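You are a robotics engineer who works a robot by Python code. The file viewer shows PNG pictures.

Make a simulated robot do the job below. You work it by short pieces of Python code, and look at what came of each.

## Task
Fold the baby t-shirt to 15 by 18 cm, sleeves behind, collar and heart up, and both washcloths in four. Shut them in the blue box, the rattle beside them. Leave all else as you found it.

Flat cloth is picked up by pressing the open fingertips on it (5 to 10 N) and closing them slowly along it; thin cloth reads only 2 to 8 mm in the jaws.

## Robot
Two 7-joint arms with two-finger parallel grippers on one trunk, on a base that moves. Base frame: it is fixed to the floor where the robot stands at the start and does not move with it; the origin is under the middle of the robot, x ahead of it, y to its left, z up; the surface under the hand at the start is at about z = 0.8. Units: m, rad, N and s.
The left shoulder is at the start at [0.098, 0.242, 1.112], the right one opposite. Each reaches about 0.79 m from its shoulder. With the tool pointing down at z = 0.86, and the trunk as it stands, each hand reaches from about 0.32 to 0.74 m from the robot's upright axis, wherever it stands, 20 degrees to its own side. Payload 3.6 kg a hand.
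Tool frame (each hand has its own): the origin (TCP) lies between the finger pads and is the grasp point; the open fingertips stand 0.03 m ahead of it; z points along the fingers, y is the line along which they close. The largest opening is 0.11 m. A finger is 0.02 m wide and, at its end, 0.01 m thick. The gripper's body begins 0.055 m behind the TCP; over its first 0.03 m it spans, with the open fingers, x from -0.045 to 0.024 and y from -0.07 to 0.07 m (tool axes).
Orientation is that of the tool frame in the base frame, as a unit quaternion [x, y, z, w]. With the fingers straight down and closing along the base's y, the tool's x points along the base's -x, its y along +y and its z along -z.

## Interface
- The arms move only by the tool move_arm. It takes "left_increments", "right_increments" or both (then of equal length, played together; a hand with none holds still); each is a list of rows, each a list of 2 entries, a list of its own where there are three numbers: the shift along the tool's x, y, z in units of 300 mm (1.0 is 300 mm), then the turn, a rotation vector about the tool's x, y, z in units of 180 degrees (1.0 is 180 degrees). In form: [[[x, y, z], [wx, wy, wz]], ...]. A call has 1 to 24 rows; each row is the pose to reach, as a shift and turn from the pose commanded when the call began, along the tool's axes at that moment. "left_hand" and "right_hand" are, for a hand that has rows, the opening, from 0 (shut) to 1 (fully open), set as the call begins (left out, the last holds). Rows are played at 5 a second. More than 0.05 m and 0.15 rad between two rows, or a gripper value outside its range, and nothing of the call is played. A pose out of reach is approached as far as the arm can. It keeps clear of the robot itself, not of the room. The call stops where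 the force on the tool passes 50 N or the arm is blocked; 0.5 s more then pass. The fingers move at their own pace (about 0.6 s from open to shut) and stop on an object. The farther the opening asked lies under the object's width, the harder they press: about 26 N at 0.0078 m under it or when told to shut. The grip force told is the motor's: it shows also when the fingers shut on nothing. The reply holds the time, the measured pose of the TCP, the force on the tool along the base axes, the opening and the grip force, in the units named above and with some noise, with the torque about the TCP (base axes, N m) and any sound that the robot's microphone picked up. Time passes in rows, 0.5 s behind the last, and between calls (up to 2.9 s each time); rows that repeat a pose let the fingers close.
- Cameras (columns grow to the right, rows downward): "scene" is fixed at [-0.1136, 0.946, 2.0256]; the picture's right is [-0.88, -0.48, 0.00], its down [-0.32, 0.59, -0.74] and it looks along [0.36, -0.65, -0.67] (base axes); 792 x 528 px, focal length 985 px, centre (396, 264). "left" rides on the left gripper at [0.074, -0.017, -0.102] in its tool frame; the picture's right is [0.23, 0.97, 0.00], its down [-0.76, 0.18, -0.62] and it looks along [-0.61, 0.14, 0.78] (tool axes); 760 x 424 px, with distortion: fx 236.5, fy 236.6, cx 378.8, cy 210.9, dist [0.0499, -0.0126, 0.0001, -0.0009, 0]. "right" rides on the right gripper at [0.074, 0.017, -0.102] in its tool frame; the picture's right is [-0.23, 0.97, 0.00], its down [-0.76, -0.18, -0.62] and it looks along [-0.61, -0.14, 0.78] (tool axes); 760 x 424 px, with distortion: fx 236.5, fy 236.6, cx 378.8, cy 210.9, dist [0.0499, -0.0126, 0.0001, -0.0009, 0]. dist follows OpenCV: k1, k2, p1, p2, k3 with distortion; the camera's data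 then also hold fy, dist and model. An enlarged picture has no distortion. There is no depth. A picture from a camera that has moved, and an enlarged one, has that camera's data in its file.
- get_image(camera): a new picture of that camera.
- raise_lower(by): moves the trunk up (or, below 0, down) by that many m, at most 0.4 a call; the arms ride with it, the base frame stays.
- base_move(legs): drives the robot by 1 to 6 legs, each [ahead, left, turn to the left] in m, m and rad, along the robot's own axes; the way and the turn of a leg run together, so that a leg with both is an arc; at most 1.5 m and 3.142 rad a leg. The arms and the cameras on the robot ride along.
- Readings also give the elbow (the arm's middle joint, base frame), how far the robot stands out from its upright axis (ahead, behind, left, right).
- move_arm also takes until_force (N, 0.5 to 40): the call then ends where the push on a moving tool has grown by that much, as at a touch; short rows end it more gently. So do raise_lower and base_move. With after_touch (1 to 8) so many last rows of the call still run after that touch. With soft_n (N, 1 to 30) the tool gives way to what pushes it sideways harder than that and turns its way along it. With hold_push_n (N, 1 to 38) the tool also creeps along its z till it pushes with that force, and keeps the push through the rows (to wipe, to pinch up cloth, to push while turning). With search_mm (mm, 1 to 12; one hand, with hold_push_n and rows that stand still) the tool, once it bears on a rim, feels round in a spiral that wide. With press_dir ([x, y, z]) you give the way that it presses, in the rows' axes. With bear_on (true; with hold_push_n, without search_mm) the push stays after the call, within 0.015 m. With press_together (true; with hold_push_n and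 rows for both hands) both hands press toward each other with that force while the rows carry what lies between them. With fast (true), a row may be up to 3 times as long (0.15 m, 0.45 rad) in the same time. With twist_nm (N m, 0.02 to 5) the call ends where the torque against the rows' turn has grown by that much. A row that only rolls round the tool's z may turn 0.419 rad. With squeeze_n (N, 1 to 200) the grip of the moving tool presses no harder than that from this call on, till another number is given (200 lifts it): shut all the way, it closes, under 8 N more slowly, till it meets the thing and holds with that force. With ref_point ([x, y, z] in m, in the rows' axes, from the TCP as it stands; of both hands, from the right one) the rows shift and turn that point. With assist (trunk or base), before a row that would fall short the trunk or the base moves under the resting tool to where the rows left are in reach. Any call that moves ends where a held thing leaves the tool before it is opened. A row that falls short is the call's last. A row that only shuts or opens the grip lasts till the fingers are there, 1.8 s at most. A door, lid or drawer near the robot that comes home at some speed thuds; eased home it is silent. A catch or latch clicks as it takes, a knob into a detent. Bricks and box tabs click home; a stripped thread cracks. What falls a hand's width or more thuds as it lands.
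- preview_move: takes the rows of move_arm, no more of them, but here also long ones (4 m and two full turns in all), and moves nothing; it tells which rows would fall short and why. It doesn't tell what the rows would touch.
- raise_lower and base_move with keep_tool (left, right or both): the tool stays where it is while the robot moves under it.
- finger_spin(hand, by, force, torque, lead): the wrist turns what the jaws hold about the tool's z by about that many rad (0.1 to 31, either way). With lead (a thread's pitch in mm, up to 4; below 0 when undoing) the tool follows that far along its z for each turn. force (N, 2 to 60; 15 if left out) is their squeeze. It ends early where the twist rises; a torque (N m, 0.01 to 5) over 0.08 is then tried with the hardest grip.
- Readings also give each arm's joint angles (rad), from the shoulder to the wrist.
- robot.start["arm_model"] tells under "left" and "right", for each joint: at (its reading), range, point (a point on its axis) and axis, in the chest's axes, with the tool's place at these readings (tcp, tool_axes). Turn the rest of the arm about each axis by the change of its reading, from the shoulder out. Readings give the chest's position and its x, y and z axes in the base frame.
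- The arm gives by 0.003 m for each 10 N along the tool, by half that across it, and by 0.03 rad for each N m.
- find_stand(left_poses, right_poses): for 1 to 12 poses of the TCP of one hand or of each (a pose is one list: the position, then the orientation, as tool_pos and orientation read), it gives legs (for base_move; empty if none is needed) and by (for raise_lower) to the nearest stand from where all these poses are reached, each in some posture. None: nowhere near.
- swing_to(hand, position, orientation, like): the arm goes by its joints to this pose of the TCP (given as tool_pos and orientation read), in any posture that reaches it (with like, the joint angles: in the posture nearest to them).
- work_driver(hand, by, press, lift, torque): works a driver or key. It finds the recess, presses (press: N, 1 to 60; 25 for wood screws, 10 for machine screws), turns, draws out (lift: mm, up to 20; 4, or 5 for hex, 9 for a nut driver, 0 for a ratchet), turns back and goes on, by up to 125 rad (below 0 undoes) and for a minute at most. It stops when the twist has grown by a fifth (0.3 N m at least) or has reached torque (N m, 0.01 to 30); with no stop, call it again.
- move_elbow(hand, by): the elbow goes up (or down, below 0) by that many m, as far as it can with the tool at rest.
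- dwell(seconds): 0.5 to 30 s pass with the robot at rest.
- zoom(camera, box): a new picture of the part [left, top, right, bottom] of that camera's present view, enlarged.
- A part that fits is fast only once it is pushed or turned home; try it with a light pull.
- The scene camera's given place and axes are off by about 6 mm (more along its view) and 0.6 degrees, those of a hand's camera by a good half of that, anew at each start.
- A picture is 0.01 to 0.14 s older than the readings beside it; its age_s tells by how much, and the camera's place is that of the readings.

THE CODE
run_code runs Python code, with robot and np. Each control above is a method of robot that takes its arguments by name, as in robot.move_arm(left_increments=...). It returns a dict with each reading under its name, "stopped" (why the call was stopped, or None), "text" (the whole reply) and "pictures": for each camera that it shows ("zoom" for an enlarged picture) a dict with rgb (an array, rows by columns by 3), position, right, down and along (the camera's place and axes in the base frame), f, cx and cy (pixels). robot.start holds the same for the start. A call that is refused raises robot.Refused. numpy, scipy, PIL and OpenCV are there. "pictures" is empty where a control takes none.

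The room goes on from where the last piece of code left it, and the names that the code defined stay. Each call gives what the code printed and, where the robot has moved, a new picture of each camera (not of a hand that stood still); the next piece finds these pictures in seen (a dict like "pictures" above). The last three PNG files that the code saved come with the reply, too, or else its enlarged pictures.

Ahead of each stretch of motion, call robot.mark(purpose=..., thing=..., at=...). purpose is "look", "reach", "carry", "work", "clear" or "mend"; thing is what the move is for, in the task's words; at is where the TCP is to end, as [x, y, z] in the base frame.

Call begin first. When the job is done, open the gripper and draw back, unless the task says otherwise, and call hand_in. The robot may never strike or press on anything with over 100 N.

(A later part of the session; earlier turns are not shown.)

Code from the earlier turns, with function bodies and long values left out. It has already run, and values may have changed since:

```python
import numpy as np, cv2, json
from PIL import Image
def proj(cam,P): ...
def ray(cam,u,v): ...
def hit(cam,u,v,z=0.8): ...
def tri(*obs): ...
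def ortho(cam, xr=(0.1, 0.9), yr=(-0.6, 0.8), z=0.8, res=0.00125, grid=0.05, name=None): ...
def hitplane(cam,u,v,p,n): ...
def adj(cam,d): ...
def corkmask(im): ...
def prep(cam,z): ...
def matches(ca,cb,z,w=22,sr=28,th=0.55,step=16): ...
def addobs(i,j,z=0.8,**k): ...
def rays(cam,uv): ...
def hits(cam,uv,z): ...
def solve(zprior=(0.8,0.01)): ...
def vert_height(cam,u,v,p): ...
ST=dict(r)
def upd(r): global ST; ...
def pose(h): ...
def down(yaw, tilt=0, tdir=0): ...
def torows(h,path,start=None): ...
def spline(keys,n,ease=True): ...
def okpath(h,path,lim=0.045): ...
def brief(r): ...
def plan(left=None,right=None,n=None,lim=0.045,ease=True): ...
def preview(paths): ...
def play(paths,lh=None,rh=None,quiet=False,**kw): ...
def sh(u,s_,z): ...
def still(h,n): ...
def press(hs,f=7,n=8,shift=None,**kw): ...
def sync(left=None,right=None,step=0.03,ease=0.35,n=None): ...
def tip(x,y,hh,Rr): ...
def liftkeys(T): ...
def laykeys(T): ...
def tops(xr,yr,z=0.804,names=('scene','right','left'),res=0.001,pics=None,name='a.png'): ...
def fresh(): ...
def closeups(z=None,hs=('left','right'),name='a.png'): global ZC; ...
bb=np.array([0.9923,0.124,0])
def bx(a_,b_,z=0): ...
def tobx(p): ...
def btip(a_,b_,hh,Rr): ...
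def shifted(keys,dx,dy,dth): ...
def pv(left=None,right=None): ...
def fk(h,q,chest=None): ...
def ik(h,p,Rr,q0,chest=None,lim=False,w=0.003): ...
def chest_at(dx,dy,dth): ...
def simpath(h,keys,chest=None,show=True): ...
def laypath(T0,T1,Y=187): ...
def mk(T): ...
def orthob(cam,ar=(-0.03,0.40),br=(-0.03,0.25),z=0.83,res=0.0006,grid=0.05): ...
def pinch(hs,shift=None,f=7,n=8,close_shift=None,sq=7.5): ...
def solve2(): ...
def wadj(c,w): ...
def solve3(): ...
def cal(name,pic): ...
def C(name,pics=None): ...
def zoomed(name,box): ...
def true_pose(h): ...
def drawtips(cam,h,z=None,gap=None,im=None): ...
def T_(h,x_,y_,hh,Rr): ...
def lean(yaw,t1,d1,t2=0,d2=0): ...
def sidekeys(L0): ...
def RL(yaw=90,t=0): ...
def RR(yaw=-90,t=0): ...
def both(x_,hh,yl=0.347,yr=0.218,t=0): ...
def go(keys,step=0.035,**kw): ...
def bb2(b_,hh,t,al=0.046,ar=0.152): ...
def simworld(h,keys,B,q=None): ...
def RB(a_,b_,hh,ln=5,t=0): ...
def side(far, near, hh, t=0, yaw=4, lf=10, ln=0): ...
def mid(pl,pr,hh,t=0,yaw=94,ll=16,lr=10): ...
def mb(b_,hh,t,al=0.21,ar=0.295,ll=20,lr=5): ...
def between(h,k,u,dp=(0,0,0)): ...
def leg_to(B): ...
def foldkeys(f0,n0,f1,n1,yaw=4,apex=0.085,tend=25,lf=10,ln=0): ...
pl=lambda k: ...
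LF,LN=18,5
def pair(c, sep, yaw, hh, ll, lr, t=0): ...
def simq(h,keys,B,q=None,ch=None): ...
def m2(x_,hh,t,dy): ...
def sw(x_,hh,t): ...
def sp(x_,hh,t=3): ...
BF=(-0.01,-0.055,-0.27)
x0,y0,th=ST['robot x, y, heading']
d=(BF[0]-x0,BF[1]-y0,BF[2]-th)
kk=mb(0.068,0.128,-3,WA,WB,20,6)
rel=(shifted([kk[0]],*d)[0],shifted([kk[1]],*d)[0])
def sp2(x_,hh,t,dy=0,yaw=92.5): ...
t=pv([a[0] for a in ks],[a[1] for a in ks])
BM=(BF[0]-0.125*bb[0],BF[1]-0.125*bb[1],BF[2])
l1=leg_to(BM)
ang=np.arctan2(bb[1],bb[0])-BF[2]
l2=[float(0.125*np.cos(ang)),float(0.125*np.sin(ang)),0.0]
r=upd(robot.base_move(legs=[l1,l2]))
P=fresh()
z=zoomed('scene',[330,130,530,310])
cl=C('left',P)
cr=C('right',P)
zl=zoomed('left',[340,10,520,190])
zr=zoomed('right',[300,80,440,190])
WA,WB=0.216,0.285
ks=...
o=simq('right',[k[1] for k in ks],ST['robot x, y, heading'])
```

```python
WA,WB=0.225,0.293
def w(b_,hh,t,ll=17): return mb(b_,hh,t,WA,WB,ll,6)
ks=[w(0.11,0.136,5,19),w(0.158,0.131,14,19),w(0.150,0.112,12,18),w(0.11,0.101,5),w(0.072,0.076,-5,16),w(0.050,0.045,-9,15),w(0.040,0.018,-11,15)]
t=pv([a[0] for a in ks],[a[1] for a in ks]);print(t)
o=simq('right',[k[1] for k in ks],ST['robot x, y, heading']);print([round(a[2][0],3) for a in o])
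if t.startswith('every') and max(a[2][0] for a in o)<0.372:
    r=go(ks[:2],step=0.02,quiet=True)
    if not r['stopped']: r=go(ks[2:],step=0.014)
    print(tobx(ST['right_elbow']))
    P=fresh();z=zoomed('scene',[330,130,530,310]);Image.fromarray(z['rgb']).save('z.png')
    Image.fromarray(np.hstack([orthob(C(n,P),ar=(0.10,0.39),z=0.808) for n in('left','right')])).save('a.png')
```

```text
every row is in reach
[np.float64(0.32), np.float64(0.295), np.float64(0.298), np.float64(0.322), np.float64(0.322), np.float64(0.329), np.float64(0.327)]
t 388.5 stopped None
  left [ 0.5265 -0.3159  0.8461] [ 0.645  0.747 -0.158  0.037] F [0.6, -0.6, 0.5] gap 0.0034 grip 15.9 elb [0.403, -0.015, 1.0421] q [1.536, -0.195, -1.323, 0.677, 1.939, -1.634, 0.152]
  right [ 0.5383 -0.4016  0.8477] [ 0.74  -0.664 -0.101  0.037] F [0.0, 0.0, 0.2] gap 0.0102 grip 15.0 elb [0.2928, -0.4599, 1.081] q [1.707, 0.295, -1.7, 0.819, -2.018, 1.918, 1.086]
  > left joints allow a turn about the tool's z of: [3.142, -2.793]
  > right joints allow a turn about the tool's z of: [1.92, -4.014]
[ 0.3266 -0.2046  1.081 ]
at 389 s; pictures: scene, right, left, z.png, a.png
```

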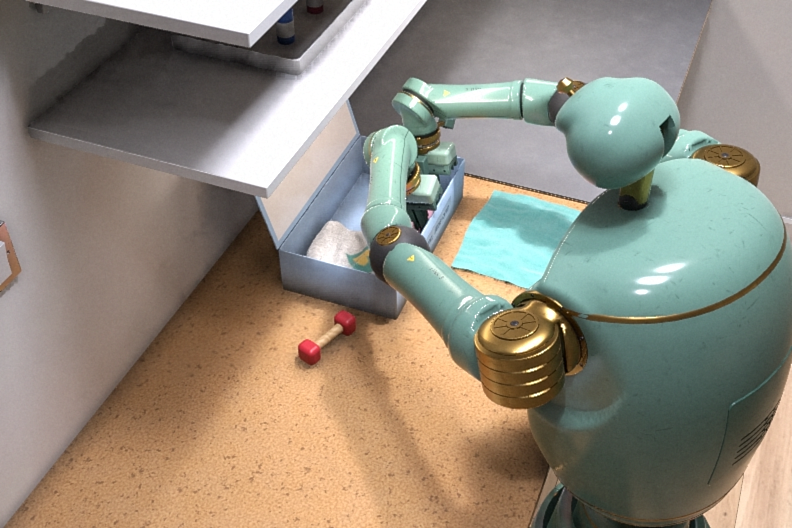

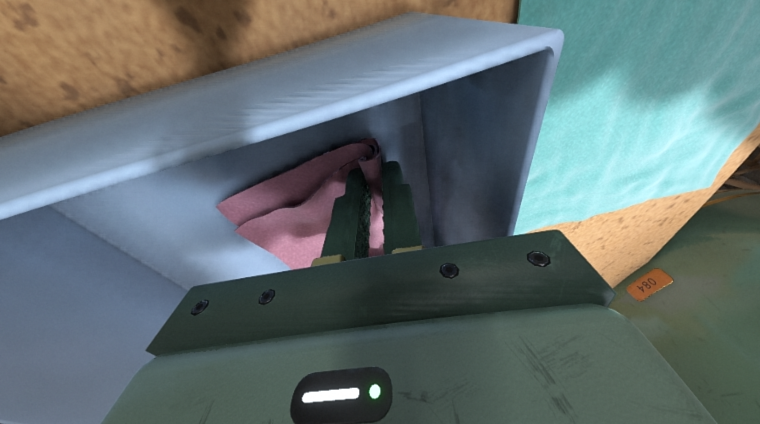

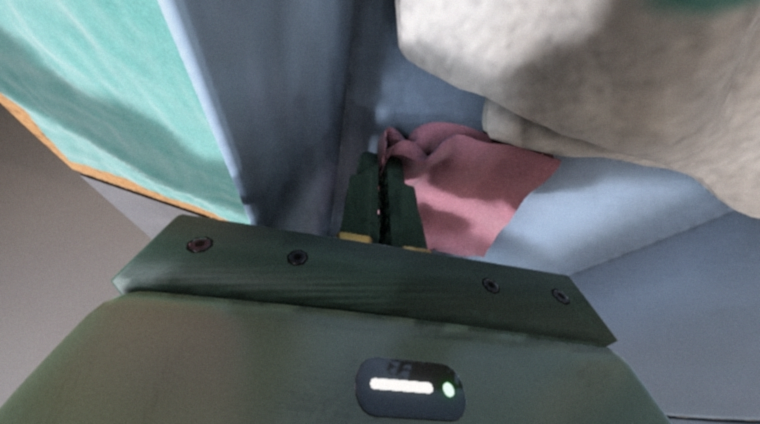

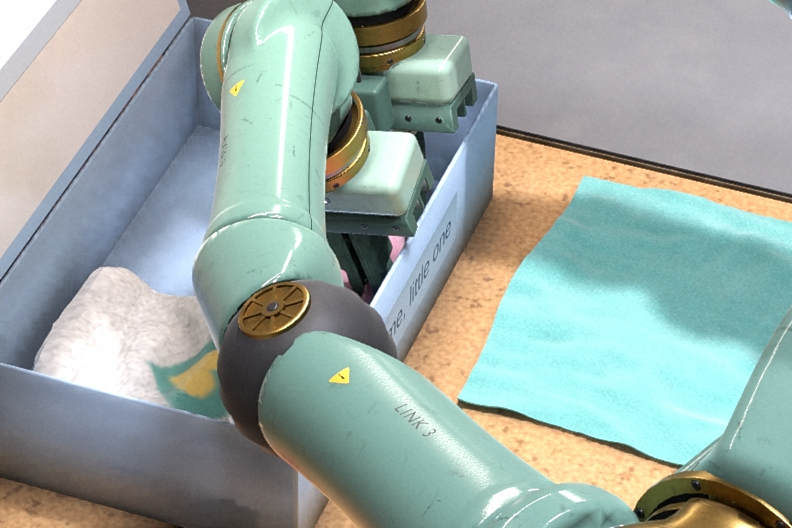

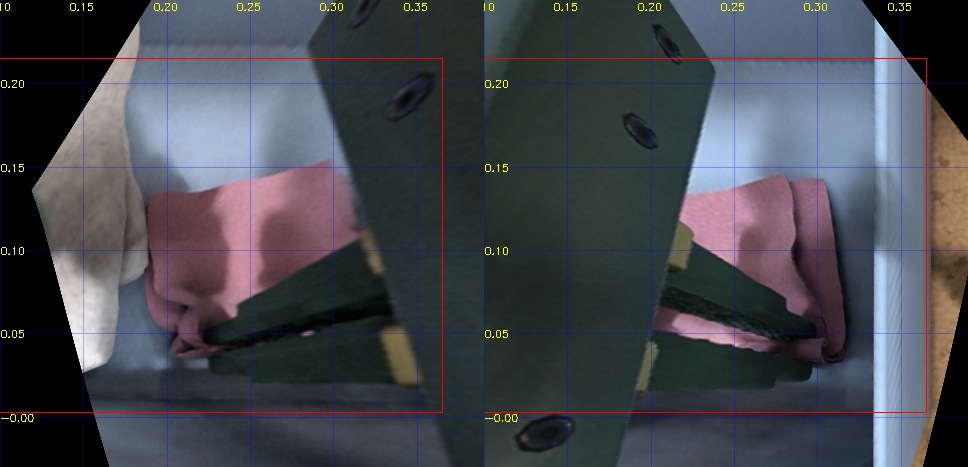

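```python
k1=w(0.039,0.018,-11,15)
ks=[w(0.031,0.023,-11,15),w(0.034,0.06,-9,15),w(0.06,0.128,-2,17)]
t=pv([a[0] for a in ks],[a[1] for a in ks]);print(t)
if t.startswith('every'):
    robot.mark(purpose='clear',thing='folded pink washcloth',at=list(map(float,ks[-1][1][0])))
    r=play(sync([k1[0]],[k1[1]],n=3),lh=0.022,rh=0.024,quiet=True)
    if not r['stopped']: r=go(ks,step=0.02)
    print(tobx(ST['right_elbow']))
    P=fresh()
    Image.fromarray(np.hstack([orthob(C(n,P),ar=(0.10,0.39),z=0.808) for n in('left','right')])).save('a.png')
    zl=zoomed('left',[300,10,560,190]);zr=zoomed('right',[250,60,470,220])
    Image.fromarray(np.vstack([zl['rgb'],zr['rgb']])).save('z1.png')
    tops((0.12,0.50),(-0.60,-0.22),z=0.802,pics=P,res=0.0008,name='b.png')
```

```text
every row is in reach
t 391.5 stopped None
  left [ 0.5413 -0.3137  0.9568] [ 0.654  0.742 -0.112  0.097] F [0.7, -0.1, 0.0] gap 0.0223 grip 0.1 elb [0.422, 0.0032, 1.0962] q [1.716, -0.122, -1.286, 0.883, 1.965, -1.763, 0.347]
  right [ 0.553  -0.3997  0.9585] [ 0.749 -0.66  -0.053 -0.021] F [-0.1, -0.2, 0.0] gap 0.0242 grip 0.0 elb [0.2798, -0.483, 1.1389] q [1.892, 0.38, -1.644, 0.979, -2.005, 1.965, 1.129]
  > left joints allow a turn about the tool's z of: [3.316, -2.793]
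  > right joints allow a turn about the tool's z of: [1.92, -4.189]
[ 0.3479 -0.2203  1.1389]
at 391 s; pictures: scene, right, left, a.png, z1.png, b.png
```

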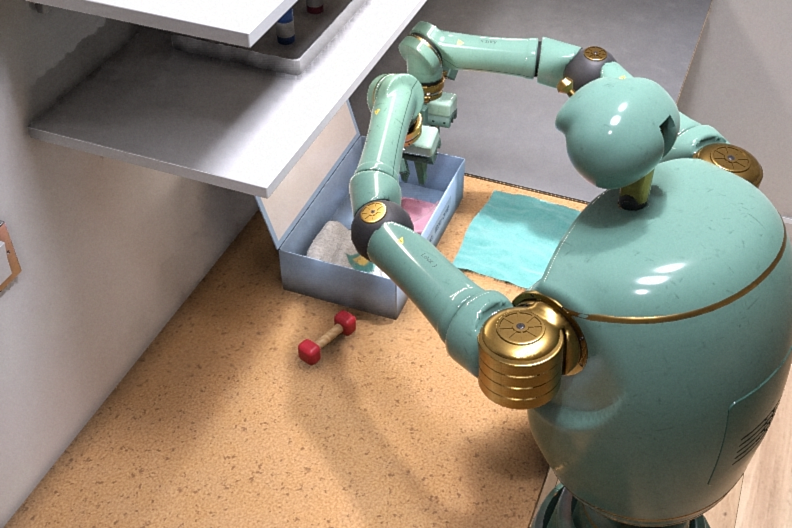

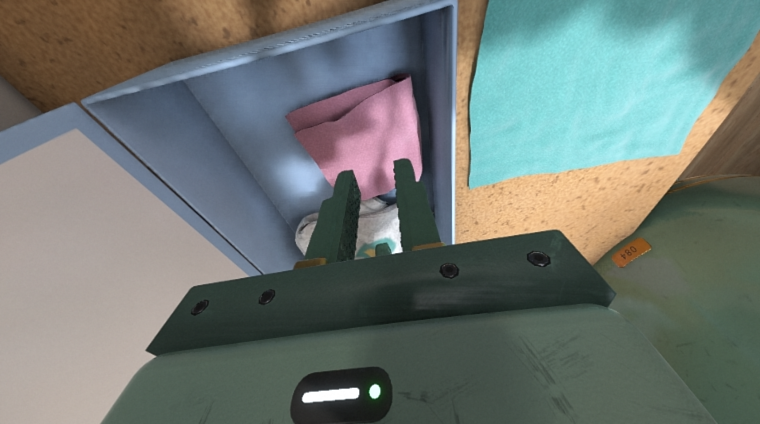

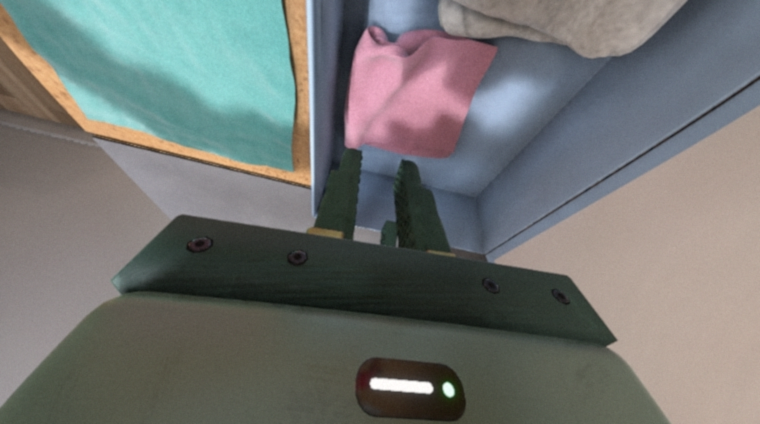

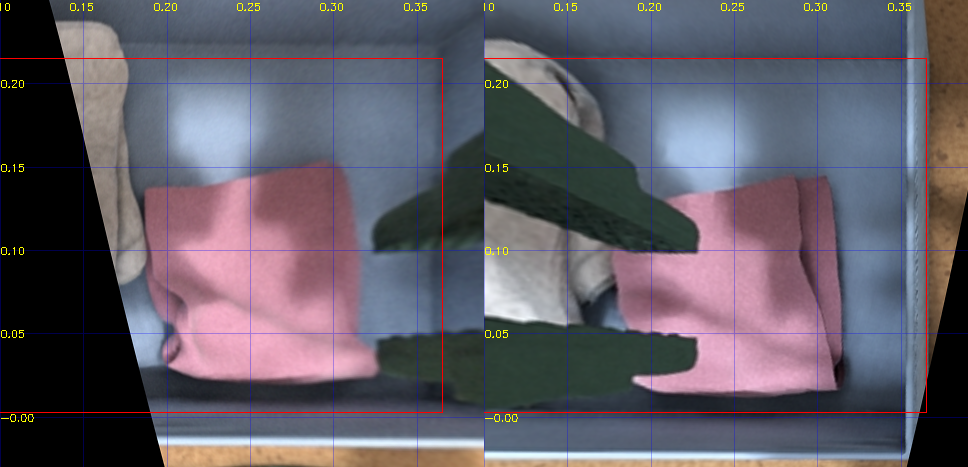

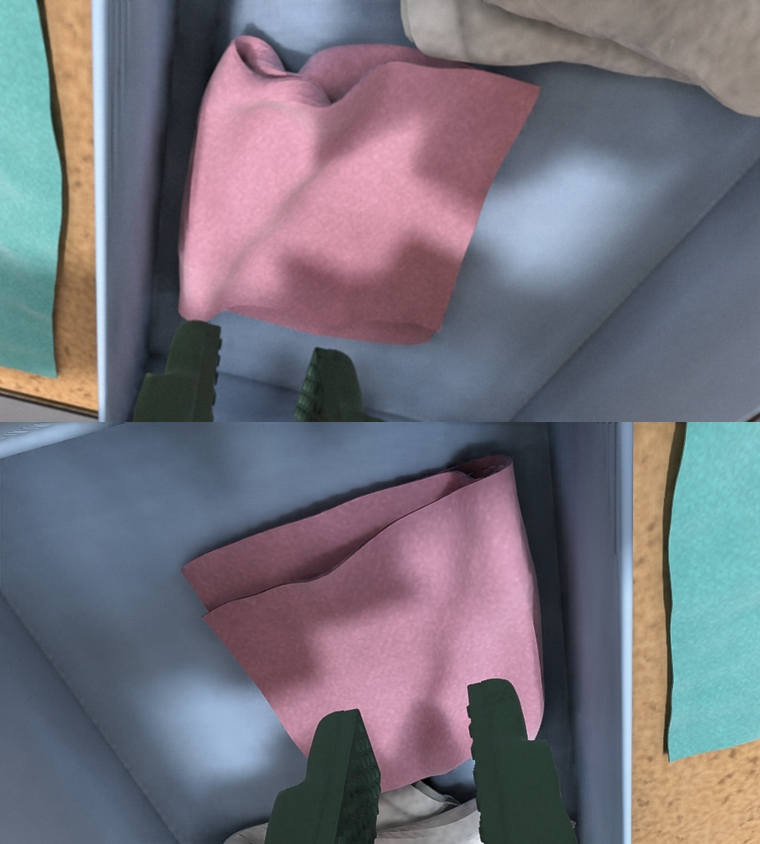

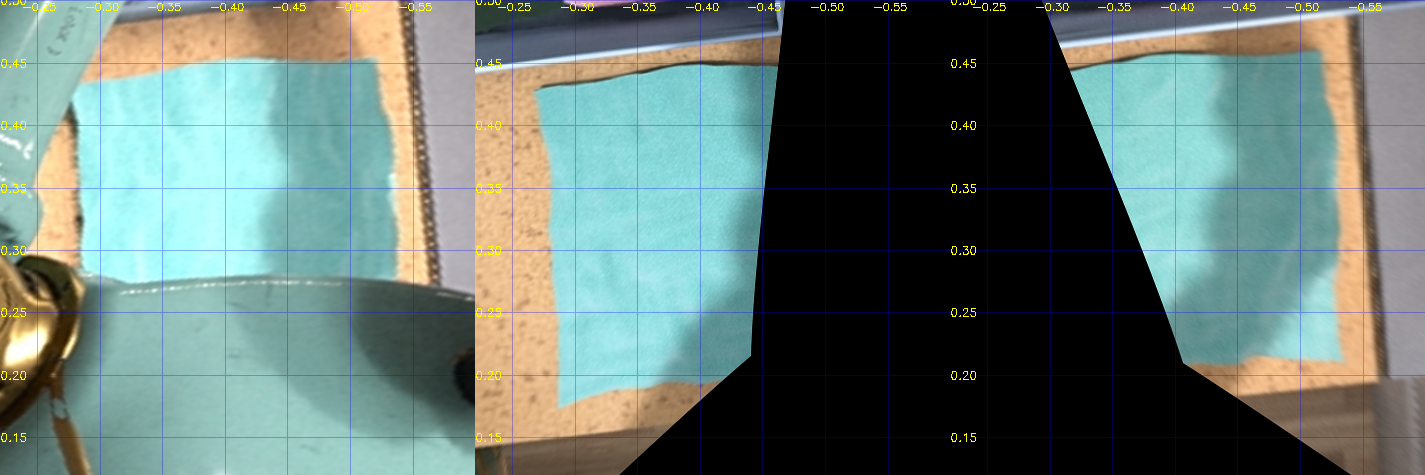

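```python
BW=(-0.2127,-0.09,-0.115)
f0,n0=(0.408,-0.299),(0.207,-0.312)
kend=side(f0,n0,0.035,lf=LF,ln=LN)
robot.mark(purpose='reach',thing='teal washcloth, left corners',at=list(map(float,side(f0,n0,0.002,lf=LF,ln=LN)[1][0])))
r=upd(robot.base_move(legs=[leg_to(BW)]));brief(r);print(ST['robot x, y, heading'],tobx(ST['right_elbow']))
ks=[pair((0.355,-0.298),0.125,135,0.115,12,-3),pair((0.322,-0.303),0.18,168,0.08,7,-13),kend]
t=pv([a[0] for a in ks],[a[1] for a in ks]);print(t)
o=simq('right',[k[1] for k in ks],ST['robot x, y, heading']);print([np.round(a[2],3) for a in o])
if t.startswith('every') and max(a[2][0] for a in o)<0.372:
    r=go(ks,step=0.035,lh=0.034,rh=0.034)
    print(tobx(ST['right_elbow']))
    P=fresh();tops((0.12,0.50),(-0.58,-0.22),z=0.802,pics=P,res=0.0008)
    closeups(0.802,name='b.png')
```

```text
t 393.4 stopped None
  left [ 0.3709 -0.2536  0.9574] [ 0.592  0.792 -0.103  0.109] F [0.3, 0.2, 0.0] gap 0.0223 grip 0.0 elb [0.2029, 0.0409, 1.096] q [1.716, -0.117, -1.288, 0.894, 1.958, -1.758, 0.351]
  right [ 0.3961 -0.337   0.9588] [ 0.8   -0.597 -0.054 -0.017] F [0.0, -0.3, 0.3] gap 0.0242 grip 0.0 elb [0.141, -0.463, 1.1391] q [1.89, 0.38, -1.644, 0.979, -2.005, 1.965, 1.129]
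[-0.2205, -0.0887, -0.11] [ 0.3108 -0.3556  1.1391]
every row is in reach
[array([ 0.32 , -0.362,  1.142]), array([ 0.332, -0.368,  1.124]), array([ 0.34 , -0.374,  1.096])]
t 396.5 stopped None
  left [ 0.2045 -0.309   0.8648] [-0.037  0.998  0.001  0.042] F [0.5, 0.3, 0.4] gap 0.0343 grip 0.1 elb [0.1729, -0.025, 1.105] q [1.791, -0.347, -1.77, 1.171, 2.07, -1.674, 2.218]
  right [ 0.3994 -0.3023  0.8631] [ 0.987  0.035  0.157 -0.006] F [-0.2, -0.4, 0.5] gap 0.0342 grip 0.0 elb [0.127, -0.4941, 1.0961] q [1.758, 0.49, -1.733, 1.421, -2.201, 1.379, 0.433]
  > left joints allow a turn about the tool's z of: [5.411, -0.873]
  > right joints allow a turn about the tool's z of: [2.967, -3.491]
[ 0.3399 -0.3733  1.0961]
at 397 s; pictures: scene, right, left, a.png, b.png
```

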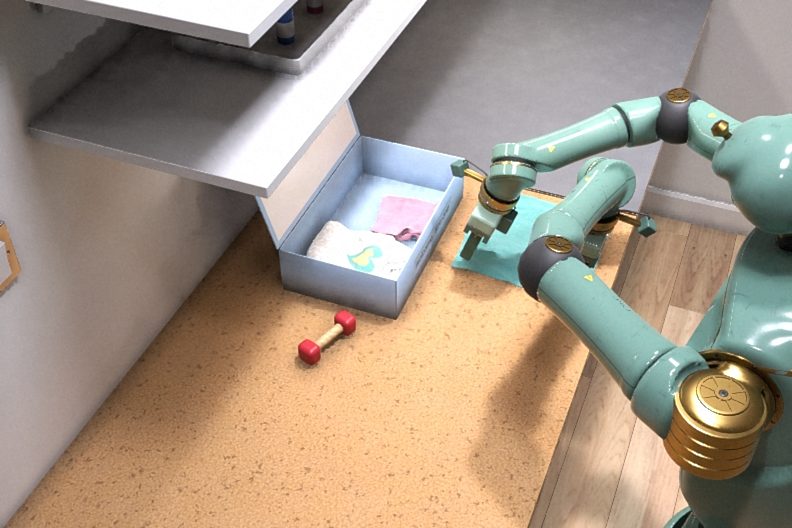

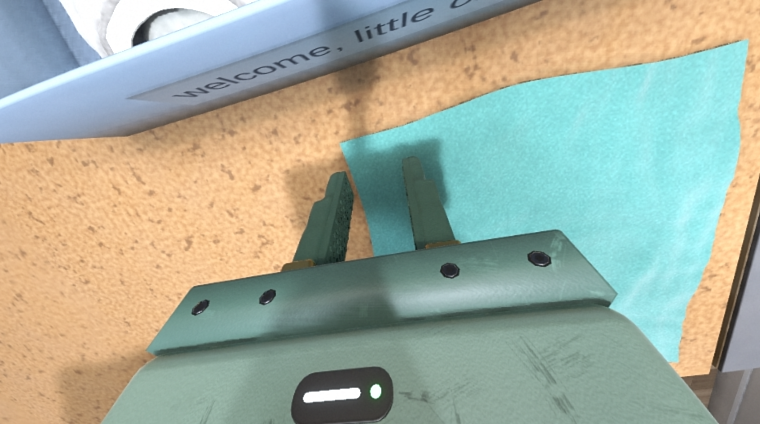

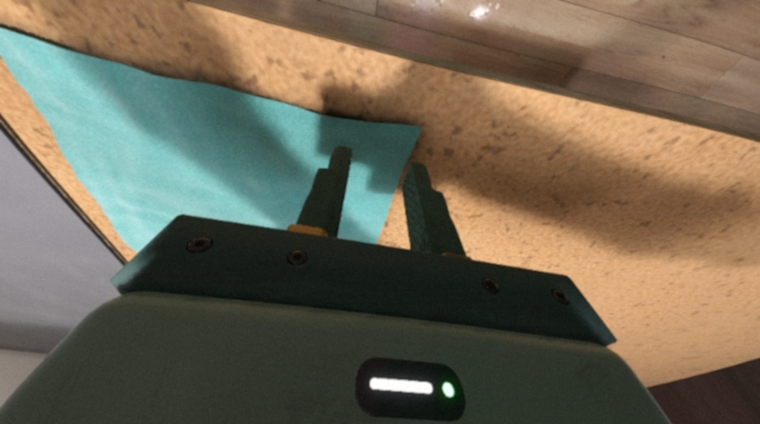

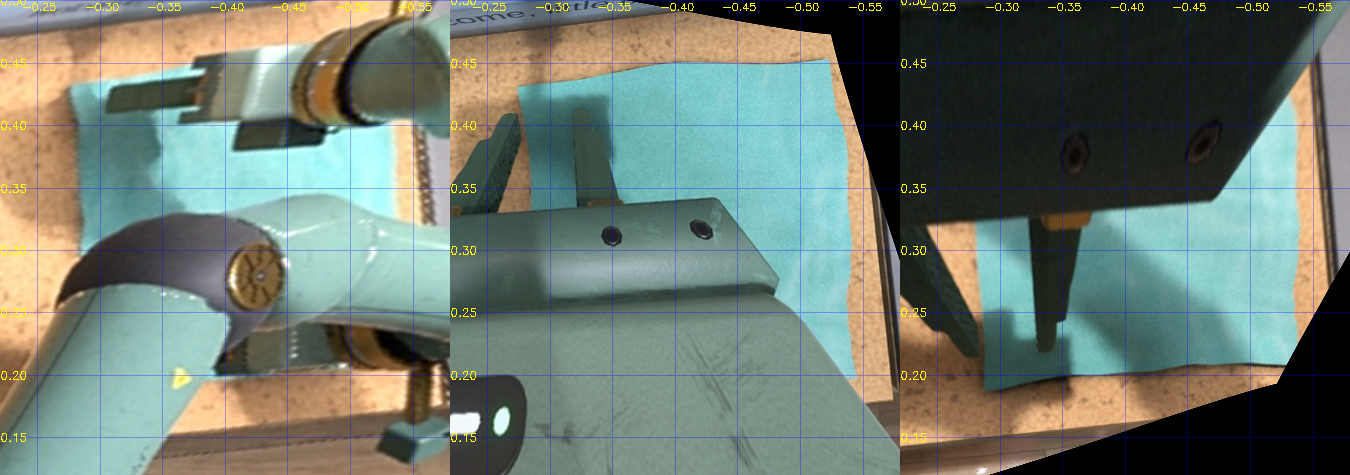

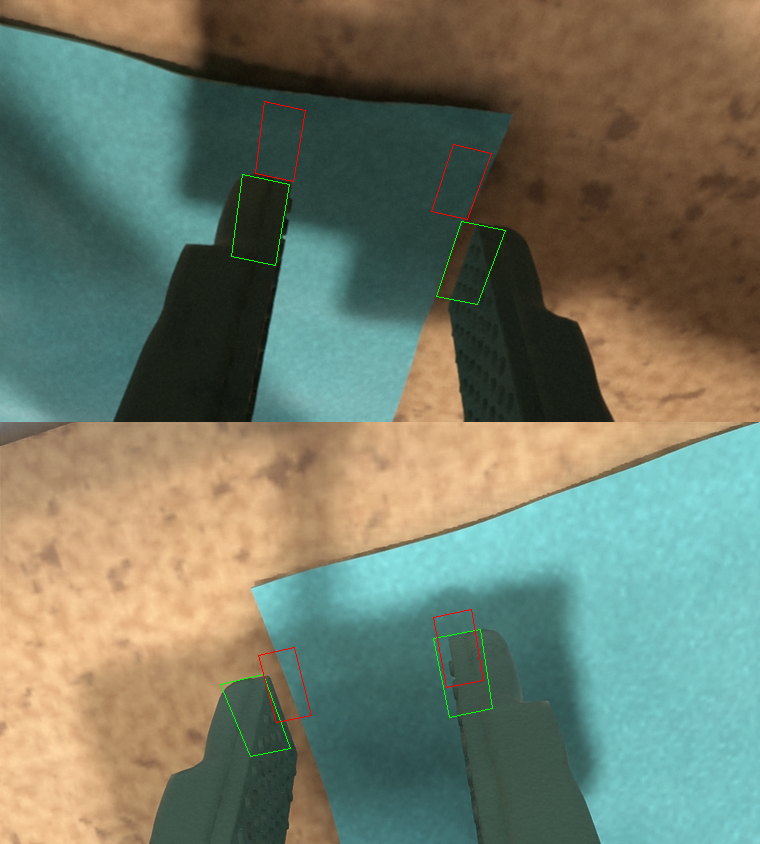

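```python
f0,n0=(0.409,-0.300),(0.213,-0.309)
r=go([side(f0,n0,0.009,lf=LF,ln=LN)],step=0.02,quiet=True)
r=pinch(['left','right'],f=6.5,n=6)
bad=[h for h in('left','right') if ST[h+'_finger_gap']>0.005]
if bad:
    r=upd(robot.move_arm(**{h+'_increments':still(h,4) for h in bad},**{h+'_hand':0.0 for h in bad},hold_push_n=5,squeeze_n=16));brief(r)
closeups()
for h in('left','right'):
    p,R_=true_pose(h);print(h,p+R_.apply([0,0,0.03]))
```

```text
t 398.8 stopped None
  left [ 0.2098 -0.3046  0.8288] [-0.036  0.998  0.003  0.046] F [0.0, 1.1, 7.1] gap 0.0344 grip 0.7 elb [0.171, -0.025, 1.0818] q [1.714, -0.349, -1.813, 1.134, 1.988, -1.621, 2.175]
  right [ 0.4026 -0.3037  0.8324] [ 0.987  0.034  0.157 -0.006] F [-1.0, -1.7, 5.6] gap 0.0342 grip 0.1 elb [0.128, -0.4891, 1.0779] q [1.693, 0.471, -1.737, 1.37, -2.218, 1.321, 0.44]
  > left joints allow a turn about the tool's z of: [5.236, -0.873]
  > right joints allow a turn about the tool's z of: [2.967, -3.491]
t 402.4 stopped None
  left [ 0.2103 -0.3046  0.8289] [-0.035  0.998  0.001  0.047] F [0.7, 0.2, 6.4] gap 0.0039 grip 5.9 elb [0.1721, -0.0242, 1.082] q [1.714, -0.346, -1.812, 1.14, 1.981, -1.618, 2.175]
  right [ 0.4032 -0.3029  0.8325] [ 0.987  0.036  0.155 -0.007] F [-2.0, 0.2, 5.5] gap 0.0025 grip 8.0 elb [0.128, -0.4881, 1.0779] q [1.693, 0.468, -1.735, 1.36, -2.208, 1.323, 0.426]
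  > left joints allow a turn about the tool's z of: [5.236, -0.873]
  > right joints allow a turn about the tool's z of: [2.967, -3.491]
left [ 0.214  -0.3089  0.7994]
right [ 0.412  -0.2993  0.8038]
at 402 s; pictures: scene, right, left, a.png
```

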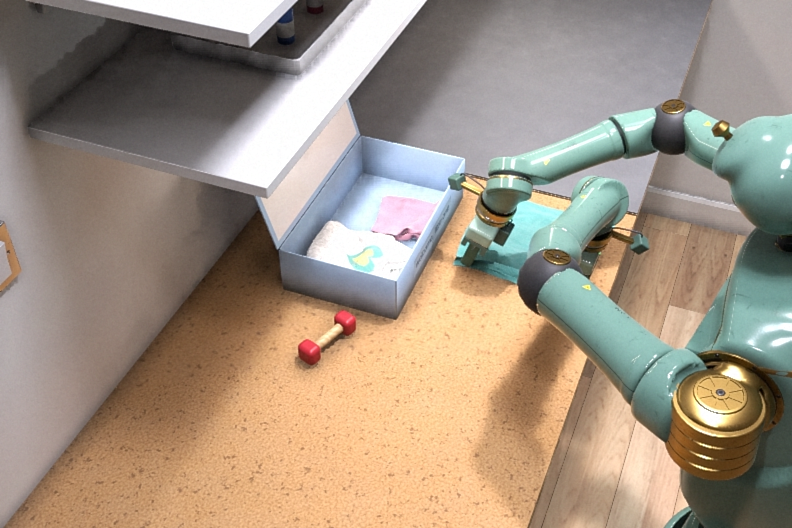

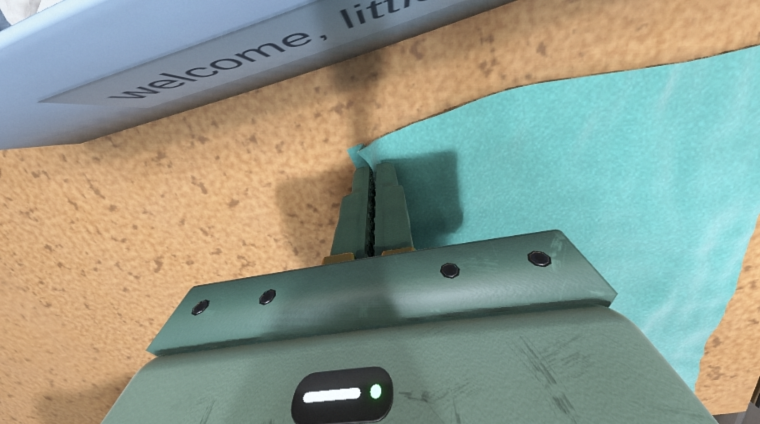

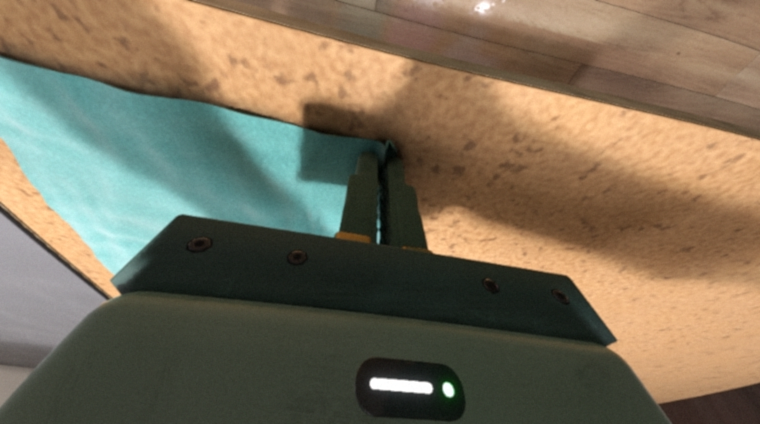

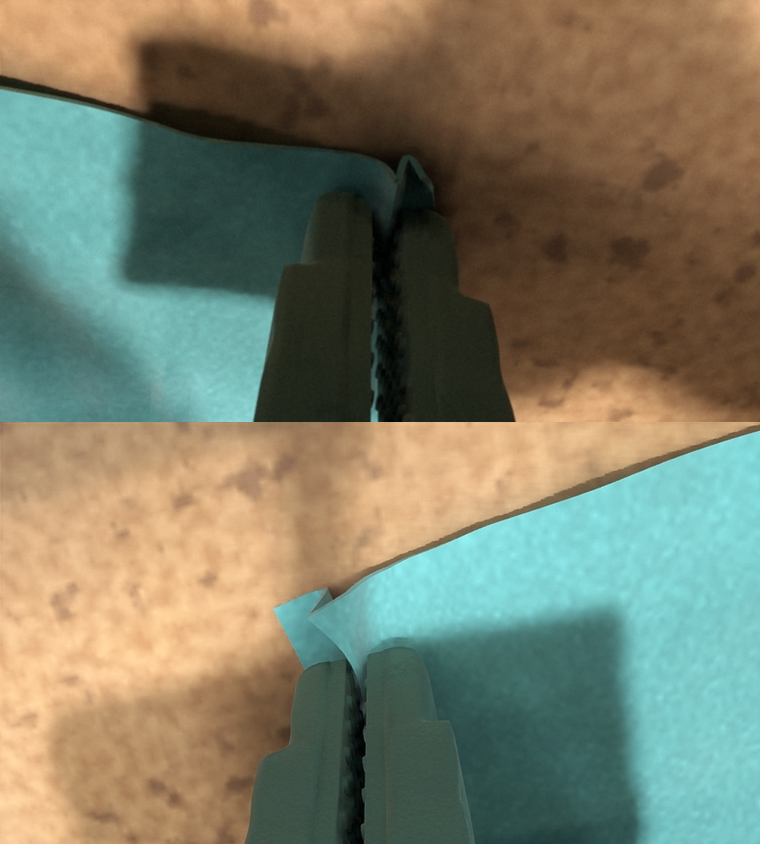

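```python
sep=np.array([0.412-0.214,0.0096])*(1-0.012)
def sd(c,hh,t=0,yaw=4):
    c=np.array(c);return side(c+sep/2,c-sep/2,hh,t,yaw,LF,LN)
ks=[sd((0.312,-0.298),0.014),sd((0.308,-0.25),0.022),sd((0.284,-0.06),0.022),sd((0.280,-0.022),0.026,-1)]
ks2=[sd((0.283,-0.058),0.066,-2),sd((0.287,-0.112),0.084,4)]
t=pv([a[0] for a in ks+ks2],[a[1] for a in ks+ks2]);print(t)
if t.startswith('every'):
    robot.mark(purpose='carry',thing='teal washcloth, clear of the panel',at=list(map(float,ks[-1][1][0])))
    r=go(ks,step=0.028,lh=0,rh=0,squeeze_n=16)
    if not r['stopped']:
        robot.mark(purpose='work',thing='teal washcloth, first fold',at=[0.39,-0.21,0.843])
        r=go(ks2,step=0.02)
    P=fresh();tops((0.10,0.48),(-0.32,0.04),z=0.802,res=0.0008,pics=P)
```

```text
every row is in reach
t 405.9 stopped None
  left [ 0.1799 -0.0222  0.8539] [-0.036  0.998 -0.004  0.043] F [0.6, 0.1, 0.3] gap 0.0027 grip 15.3 elb [0.1962, 0.2541, 1.1269] q [1.881, 0.574, -1.92, 2.257, 1.808, -1.557, 2.349]
  right [ 0.3704 -0.0201  0.8502] [0.987 0.034 0.157 0.006] F [-0.5, -0.5, 0.4] gap 0.0022 grip 15.9 elb [0.1529, -0.2568, 1.0801] q [1.7, -0.291, -1.747, 0.899, -2.276, 1.499, 0.654]
  > left joints allow a turn about the tool's z of: [5.76, -0.698]
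  > right joints allow a turn about the tool's z of: [2.443, -3.665]
t 408.0 stopped None
  left [ 0.1857 -0.1141  0.9138] [-0.034  0.998  0.032  0.044] F [0.6, 0.1, 0.2] gap 0.0025 grip 16.0 elb [0.2102, 0.148, 1.1839] q [2.051, 0.227, -1.847, 2.0, 2.136, -1.625, 2.393]
  right [ 0.3767 -0.1134  0.912 ] [ 0.987  0.031  0.153 -0.04 ] F [-0.3, -0.1, 0.6] gap 0.0022 grip 15.6 elb [0.1651, -0.3741, 1.115] q [1.812, 0.086, -1.662, 1.304, -2.213, 1.518, 0.648]
  > left joints allow a turn about the tool's z of: [6.109, -1.571]
  > right joints allow a turn about the tool's z of: [2.618, -3.665]
at 408 s; pictures: scene, right, left, a.png
```

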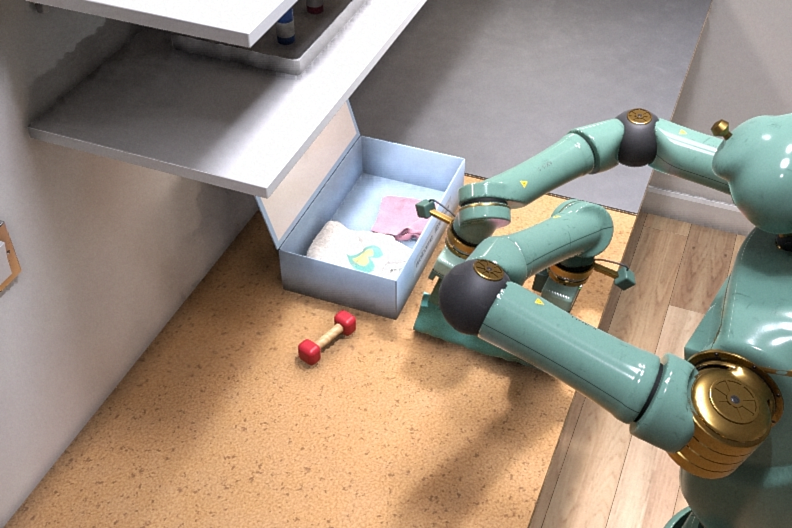

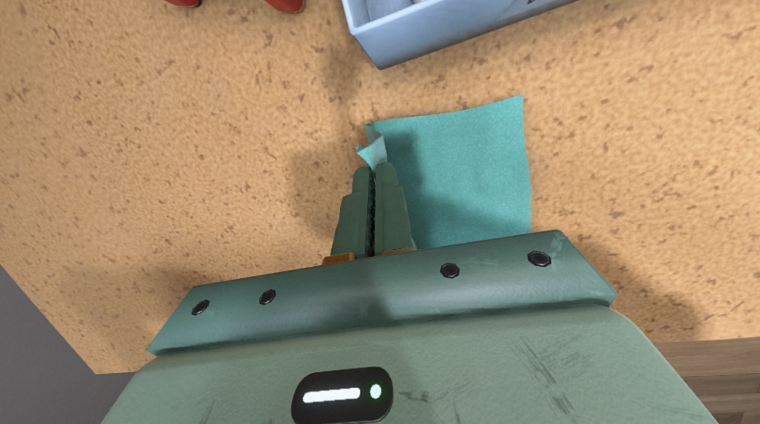

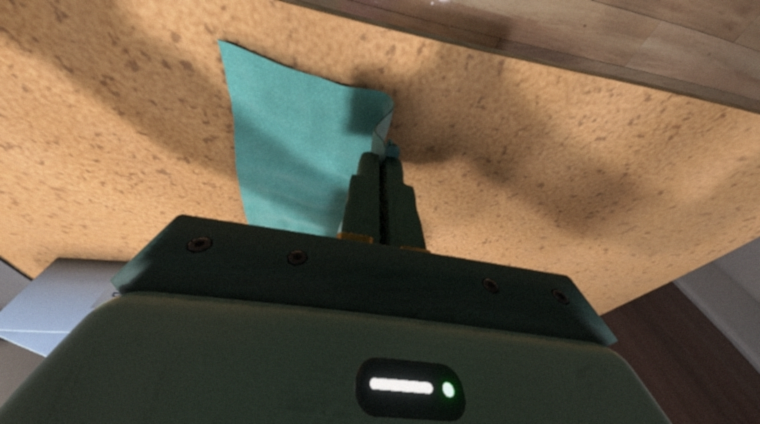

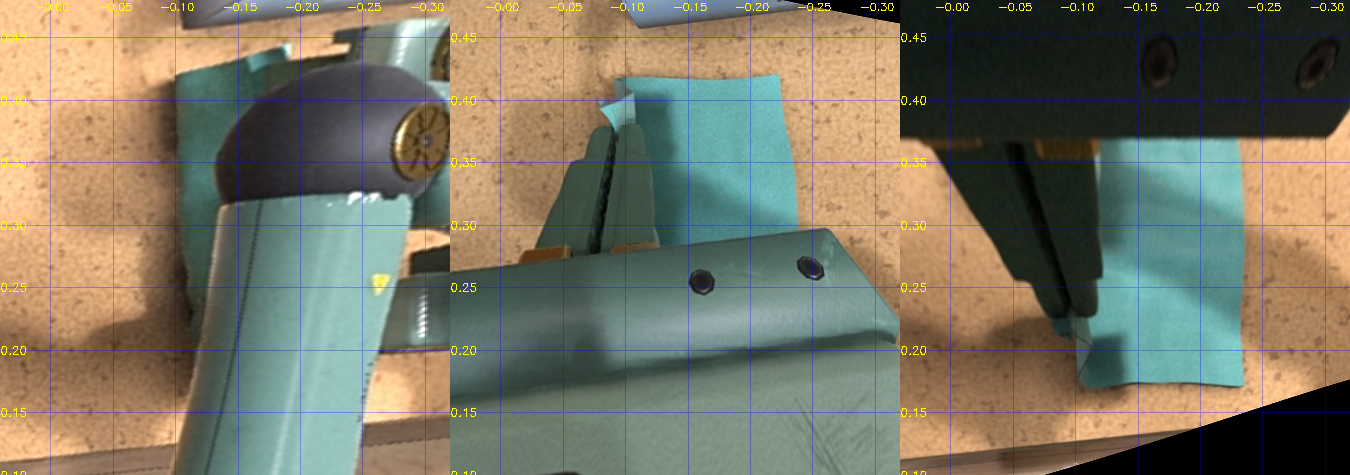

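```python
sep=np.array([0.1945,0.010])
ks=[sd((0.294,-0.150),0.058,14,3),sd((0.299,-0.189),0.016,22,3)]
t=pv([a[0] for a in ks],[a[1] for a in ks]);print(t)
if t.startswith('every'):
    r=go(ks,step=0.02)
    P=fresh();tops((0.10,0.48),(-0.32,0.0),z=0.803,res=0.0008,pics=P)
    closeups(name='b.png')
```

```text
every row is in reach
t 409.9 stopped None
  left [ 0.1977 -0.2015  0.8437] [-0.013  0.981  0.193  0.037] F [-0.1, 0.1, 0.3] gap 0.0025 grip 15.9 elb [0.1829, -0.007, 1.133] q [1.915, -0.29, -2.009, 1.351, 2.368, -1.861, 2.295]
  right [ 0.3886 -0.1987  0.8426] [ 0.97  -0.006  0.15  -0.192] F [-0.5, 0.3, 0.5] gap 0.0022 grip 15.4 elb [0.129, -0.4731, 1.037] q [1.538, 0.417, -1.501, 1.414, -2.114, 1.183, 0.574]
  > left joints allow a turn about the tool's z of: [5.934, -0.873]
  > right joints allow a turn about the tool's z of: [2.793, -3.665]
at 410 s; pictures: scene, right, left, a.png, b.png
```

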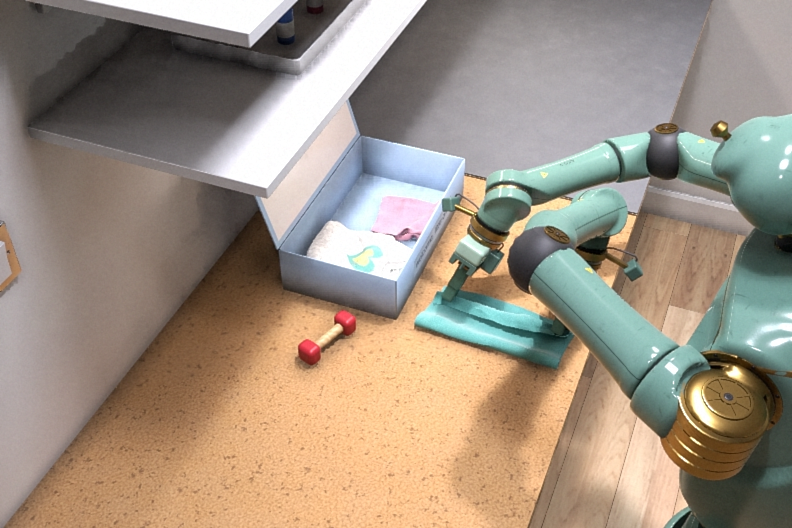

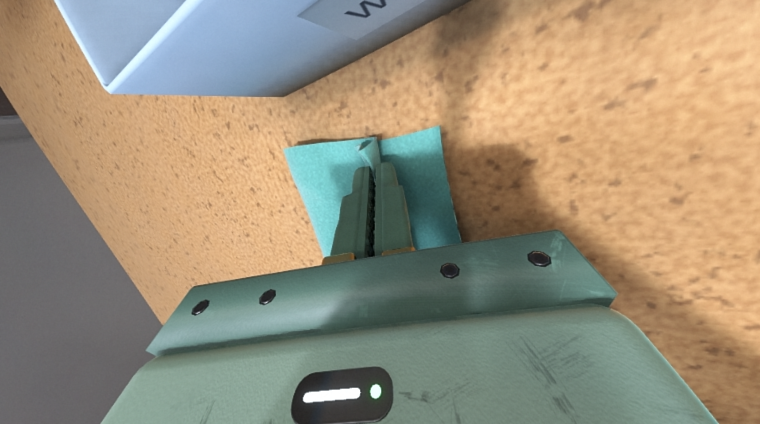

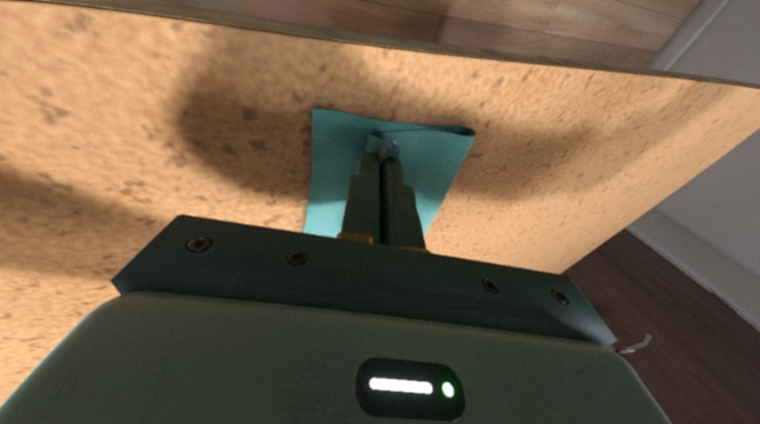

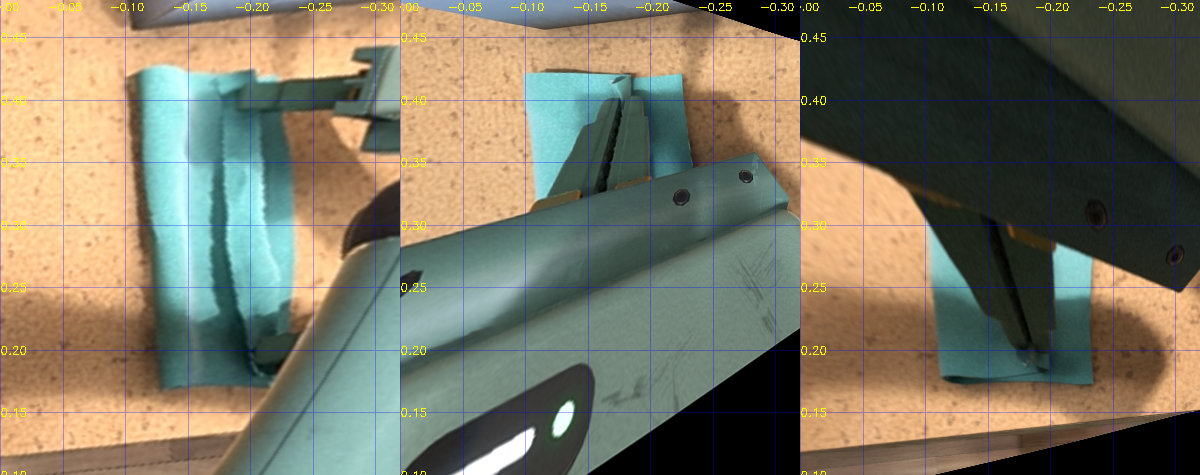

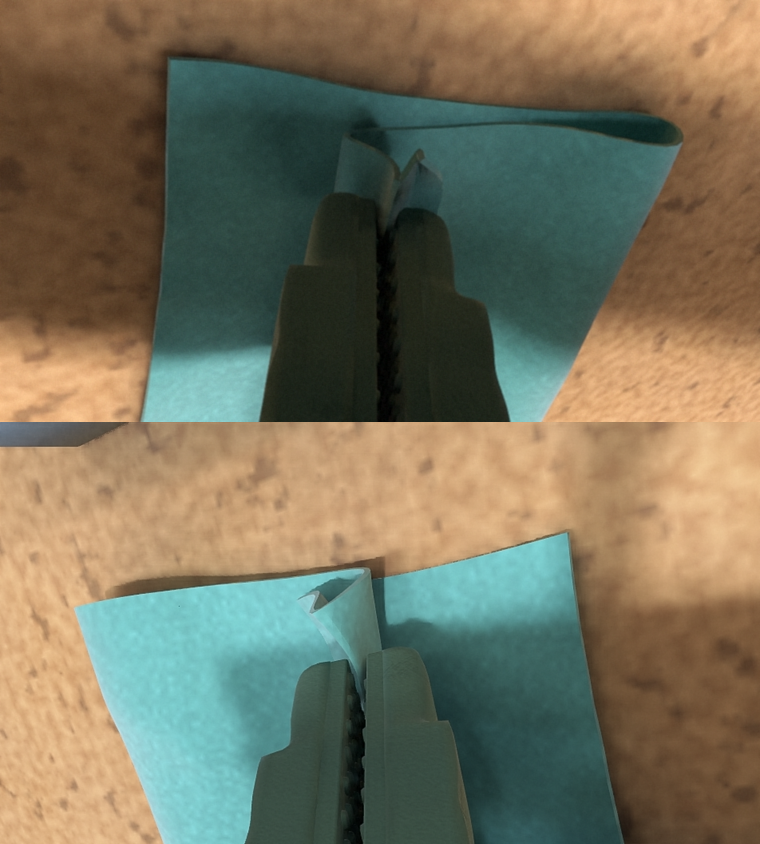

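```python
def sd2(c,hl,hr,t=0,yaw=3):
    return sd(c,hl,t,yaw)[0],sd(c,hr,t,yaw)[1]
ka=[sd2((0.299,-0.187),0.016,0.018,8)]
kb=[sd2((0.2985,-0.183),0.009,0.012,0),sd2((0.2985,-0.186),0.0042,0.0082,0),sd2((0.301,-0.23),0.004,0.008,0),sd2((0.303,-0.266),0.005,0.009,0),sd2((0.303,-0.272),0.035,0.037,0)]
kc=[pair((0.285,-0.235),0.165,150,0.07,6,-6),pair((0.24,-0.19),0.11,118,0.07,13,4),pair((0.203,-0.178),0.074,92,0.036,18,10,1)]
al=ka+kb+kc
t=pv([a[0] for a in al],[a[1] for a in al]);print(t)
if t.startswith('every'):
    robot.mark(purpose='work',thing='teal washcloth, lay the edge out',at=list(map(float,kb[3][1][0])))
    r=play(sync([ka[0][0]],[ka[0][1]],n=3),lh=0.02,rh=0.02,quiet=True)
    if not r['stopped']: r=go(kb,step=0.016,lh=0.07,rh=0.07)
    if not r['stopped']:
        robot.mark(purpose='reach',thing='teal washcloth, near end',at=list(map(float,kc[-1][1][0])))
        r=go(kc,step=0.035,lh=0.038,rh=0.038)
    P=fresh();tops((0.10,0.48),(-0.32,0.0),z=0.803,res=0.0008,pics=P)
    closeups(0.802,name='b.png')
```

```text
every row is in reach
t 414.3 stopped None
  left [ 0.2023 -0.273   0.8643] [-0.025  0.999  0.     0.044] F [0.3, 0.1, 0.2] gap 0.0696 grip 0.1 elb [0.1908, 0.009, 1.121] q [1.843, -0.227, -1.817, 1.377, 2.059, -1.602, 2.243]
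  right [ 0.3921 -0.2697  0.8653] [ 0.988  0.029  0.154 -0.008] F [-0.3, -0.3, 0.9] gap 0.0699 grip 0.2 elb [0.1341, -0.4778, 1.0951] q [1.747, 0.433, -1.714, 1.438, -2.238, 1.422, 0.499]
  > left joints allow a turn about the tool's z of: [5.585, -1.047]
  > right joints allow a turn about the tool's z of: [2.793, -3.665]
t 418.0 stopped None
  left [ 0.2002 -0.1271  0.8652] [ 0.686  0.711 -0.102  0.118] F [0.7, 0.5, 0.1] gap 0.0395 grip 0.0 elb [0.1999, 0.2208, 1.041] q [1.546, 0.466, -1.527, 2.054, 1.735, -1.555, 0.618]
  right [ 0.2049 -0.2225  0.865 ] [ 0.715 -0.694 -0.053 -0.067] F [0.0, -0.2, 0.5] gap 0.0379 grip 0.1 elb [0.0971, -0.524, 1.035] q [1.494, 0.607, -1.428, 2.044, -2.334, 1.794, 2.279]
  > left joints allow a turn about the tool's z of: [3.665, -2.443]
  > right joints allow a turn about the tool's z of: [1.047, -5.585]
at 418 s; pictures: scene, right, left, a.png, b.png
```

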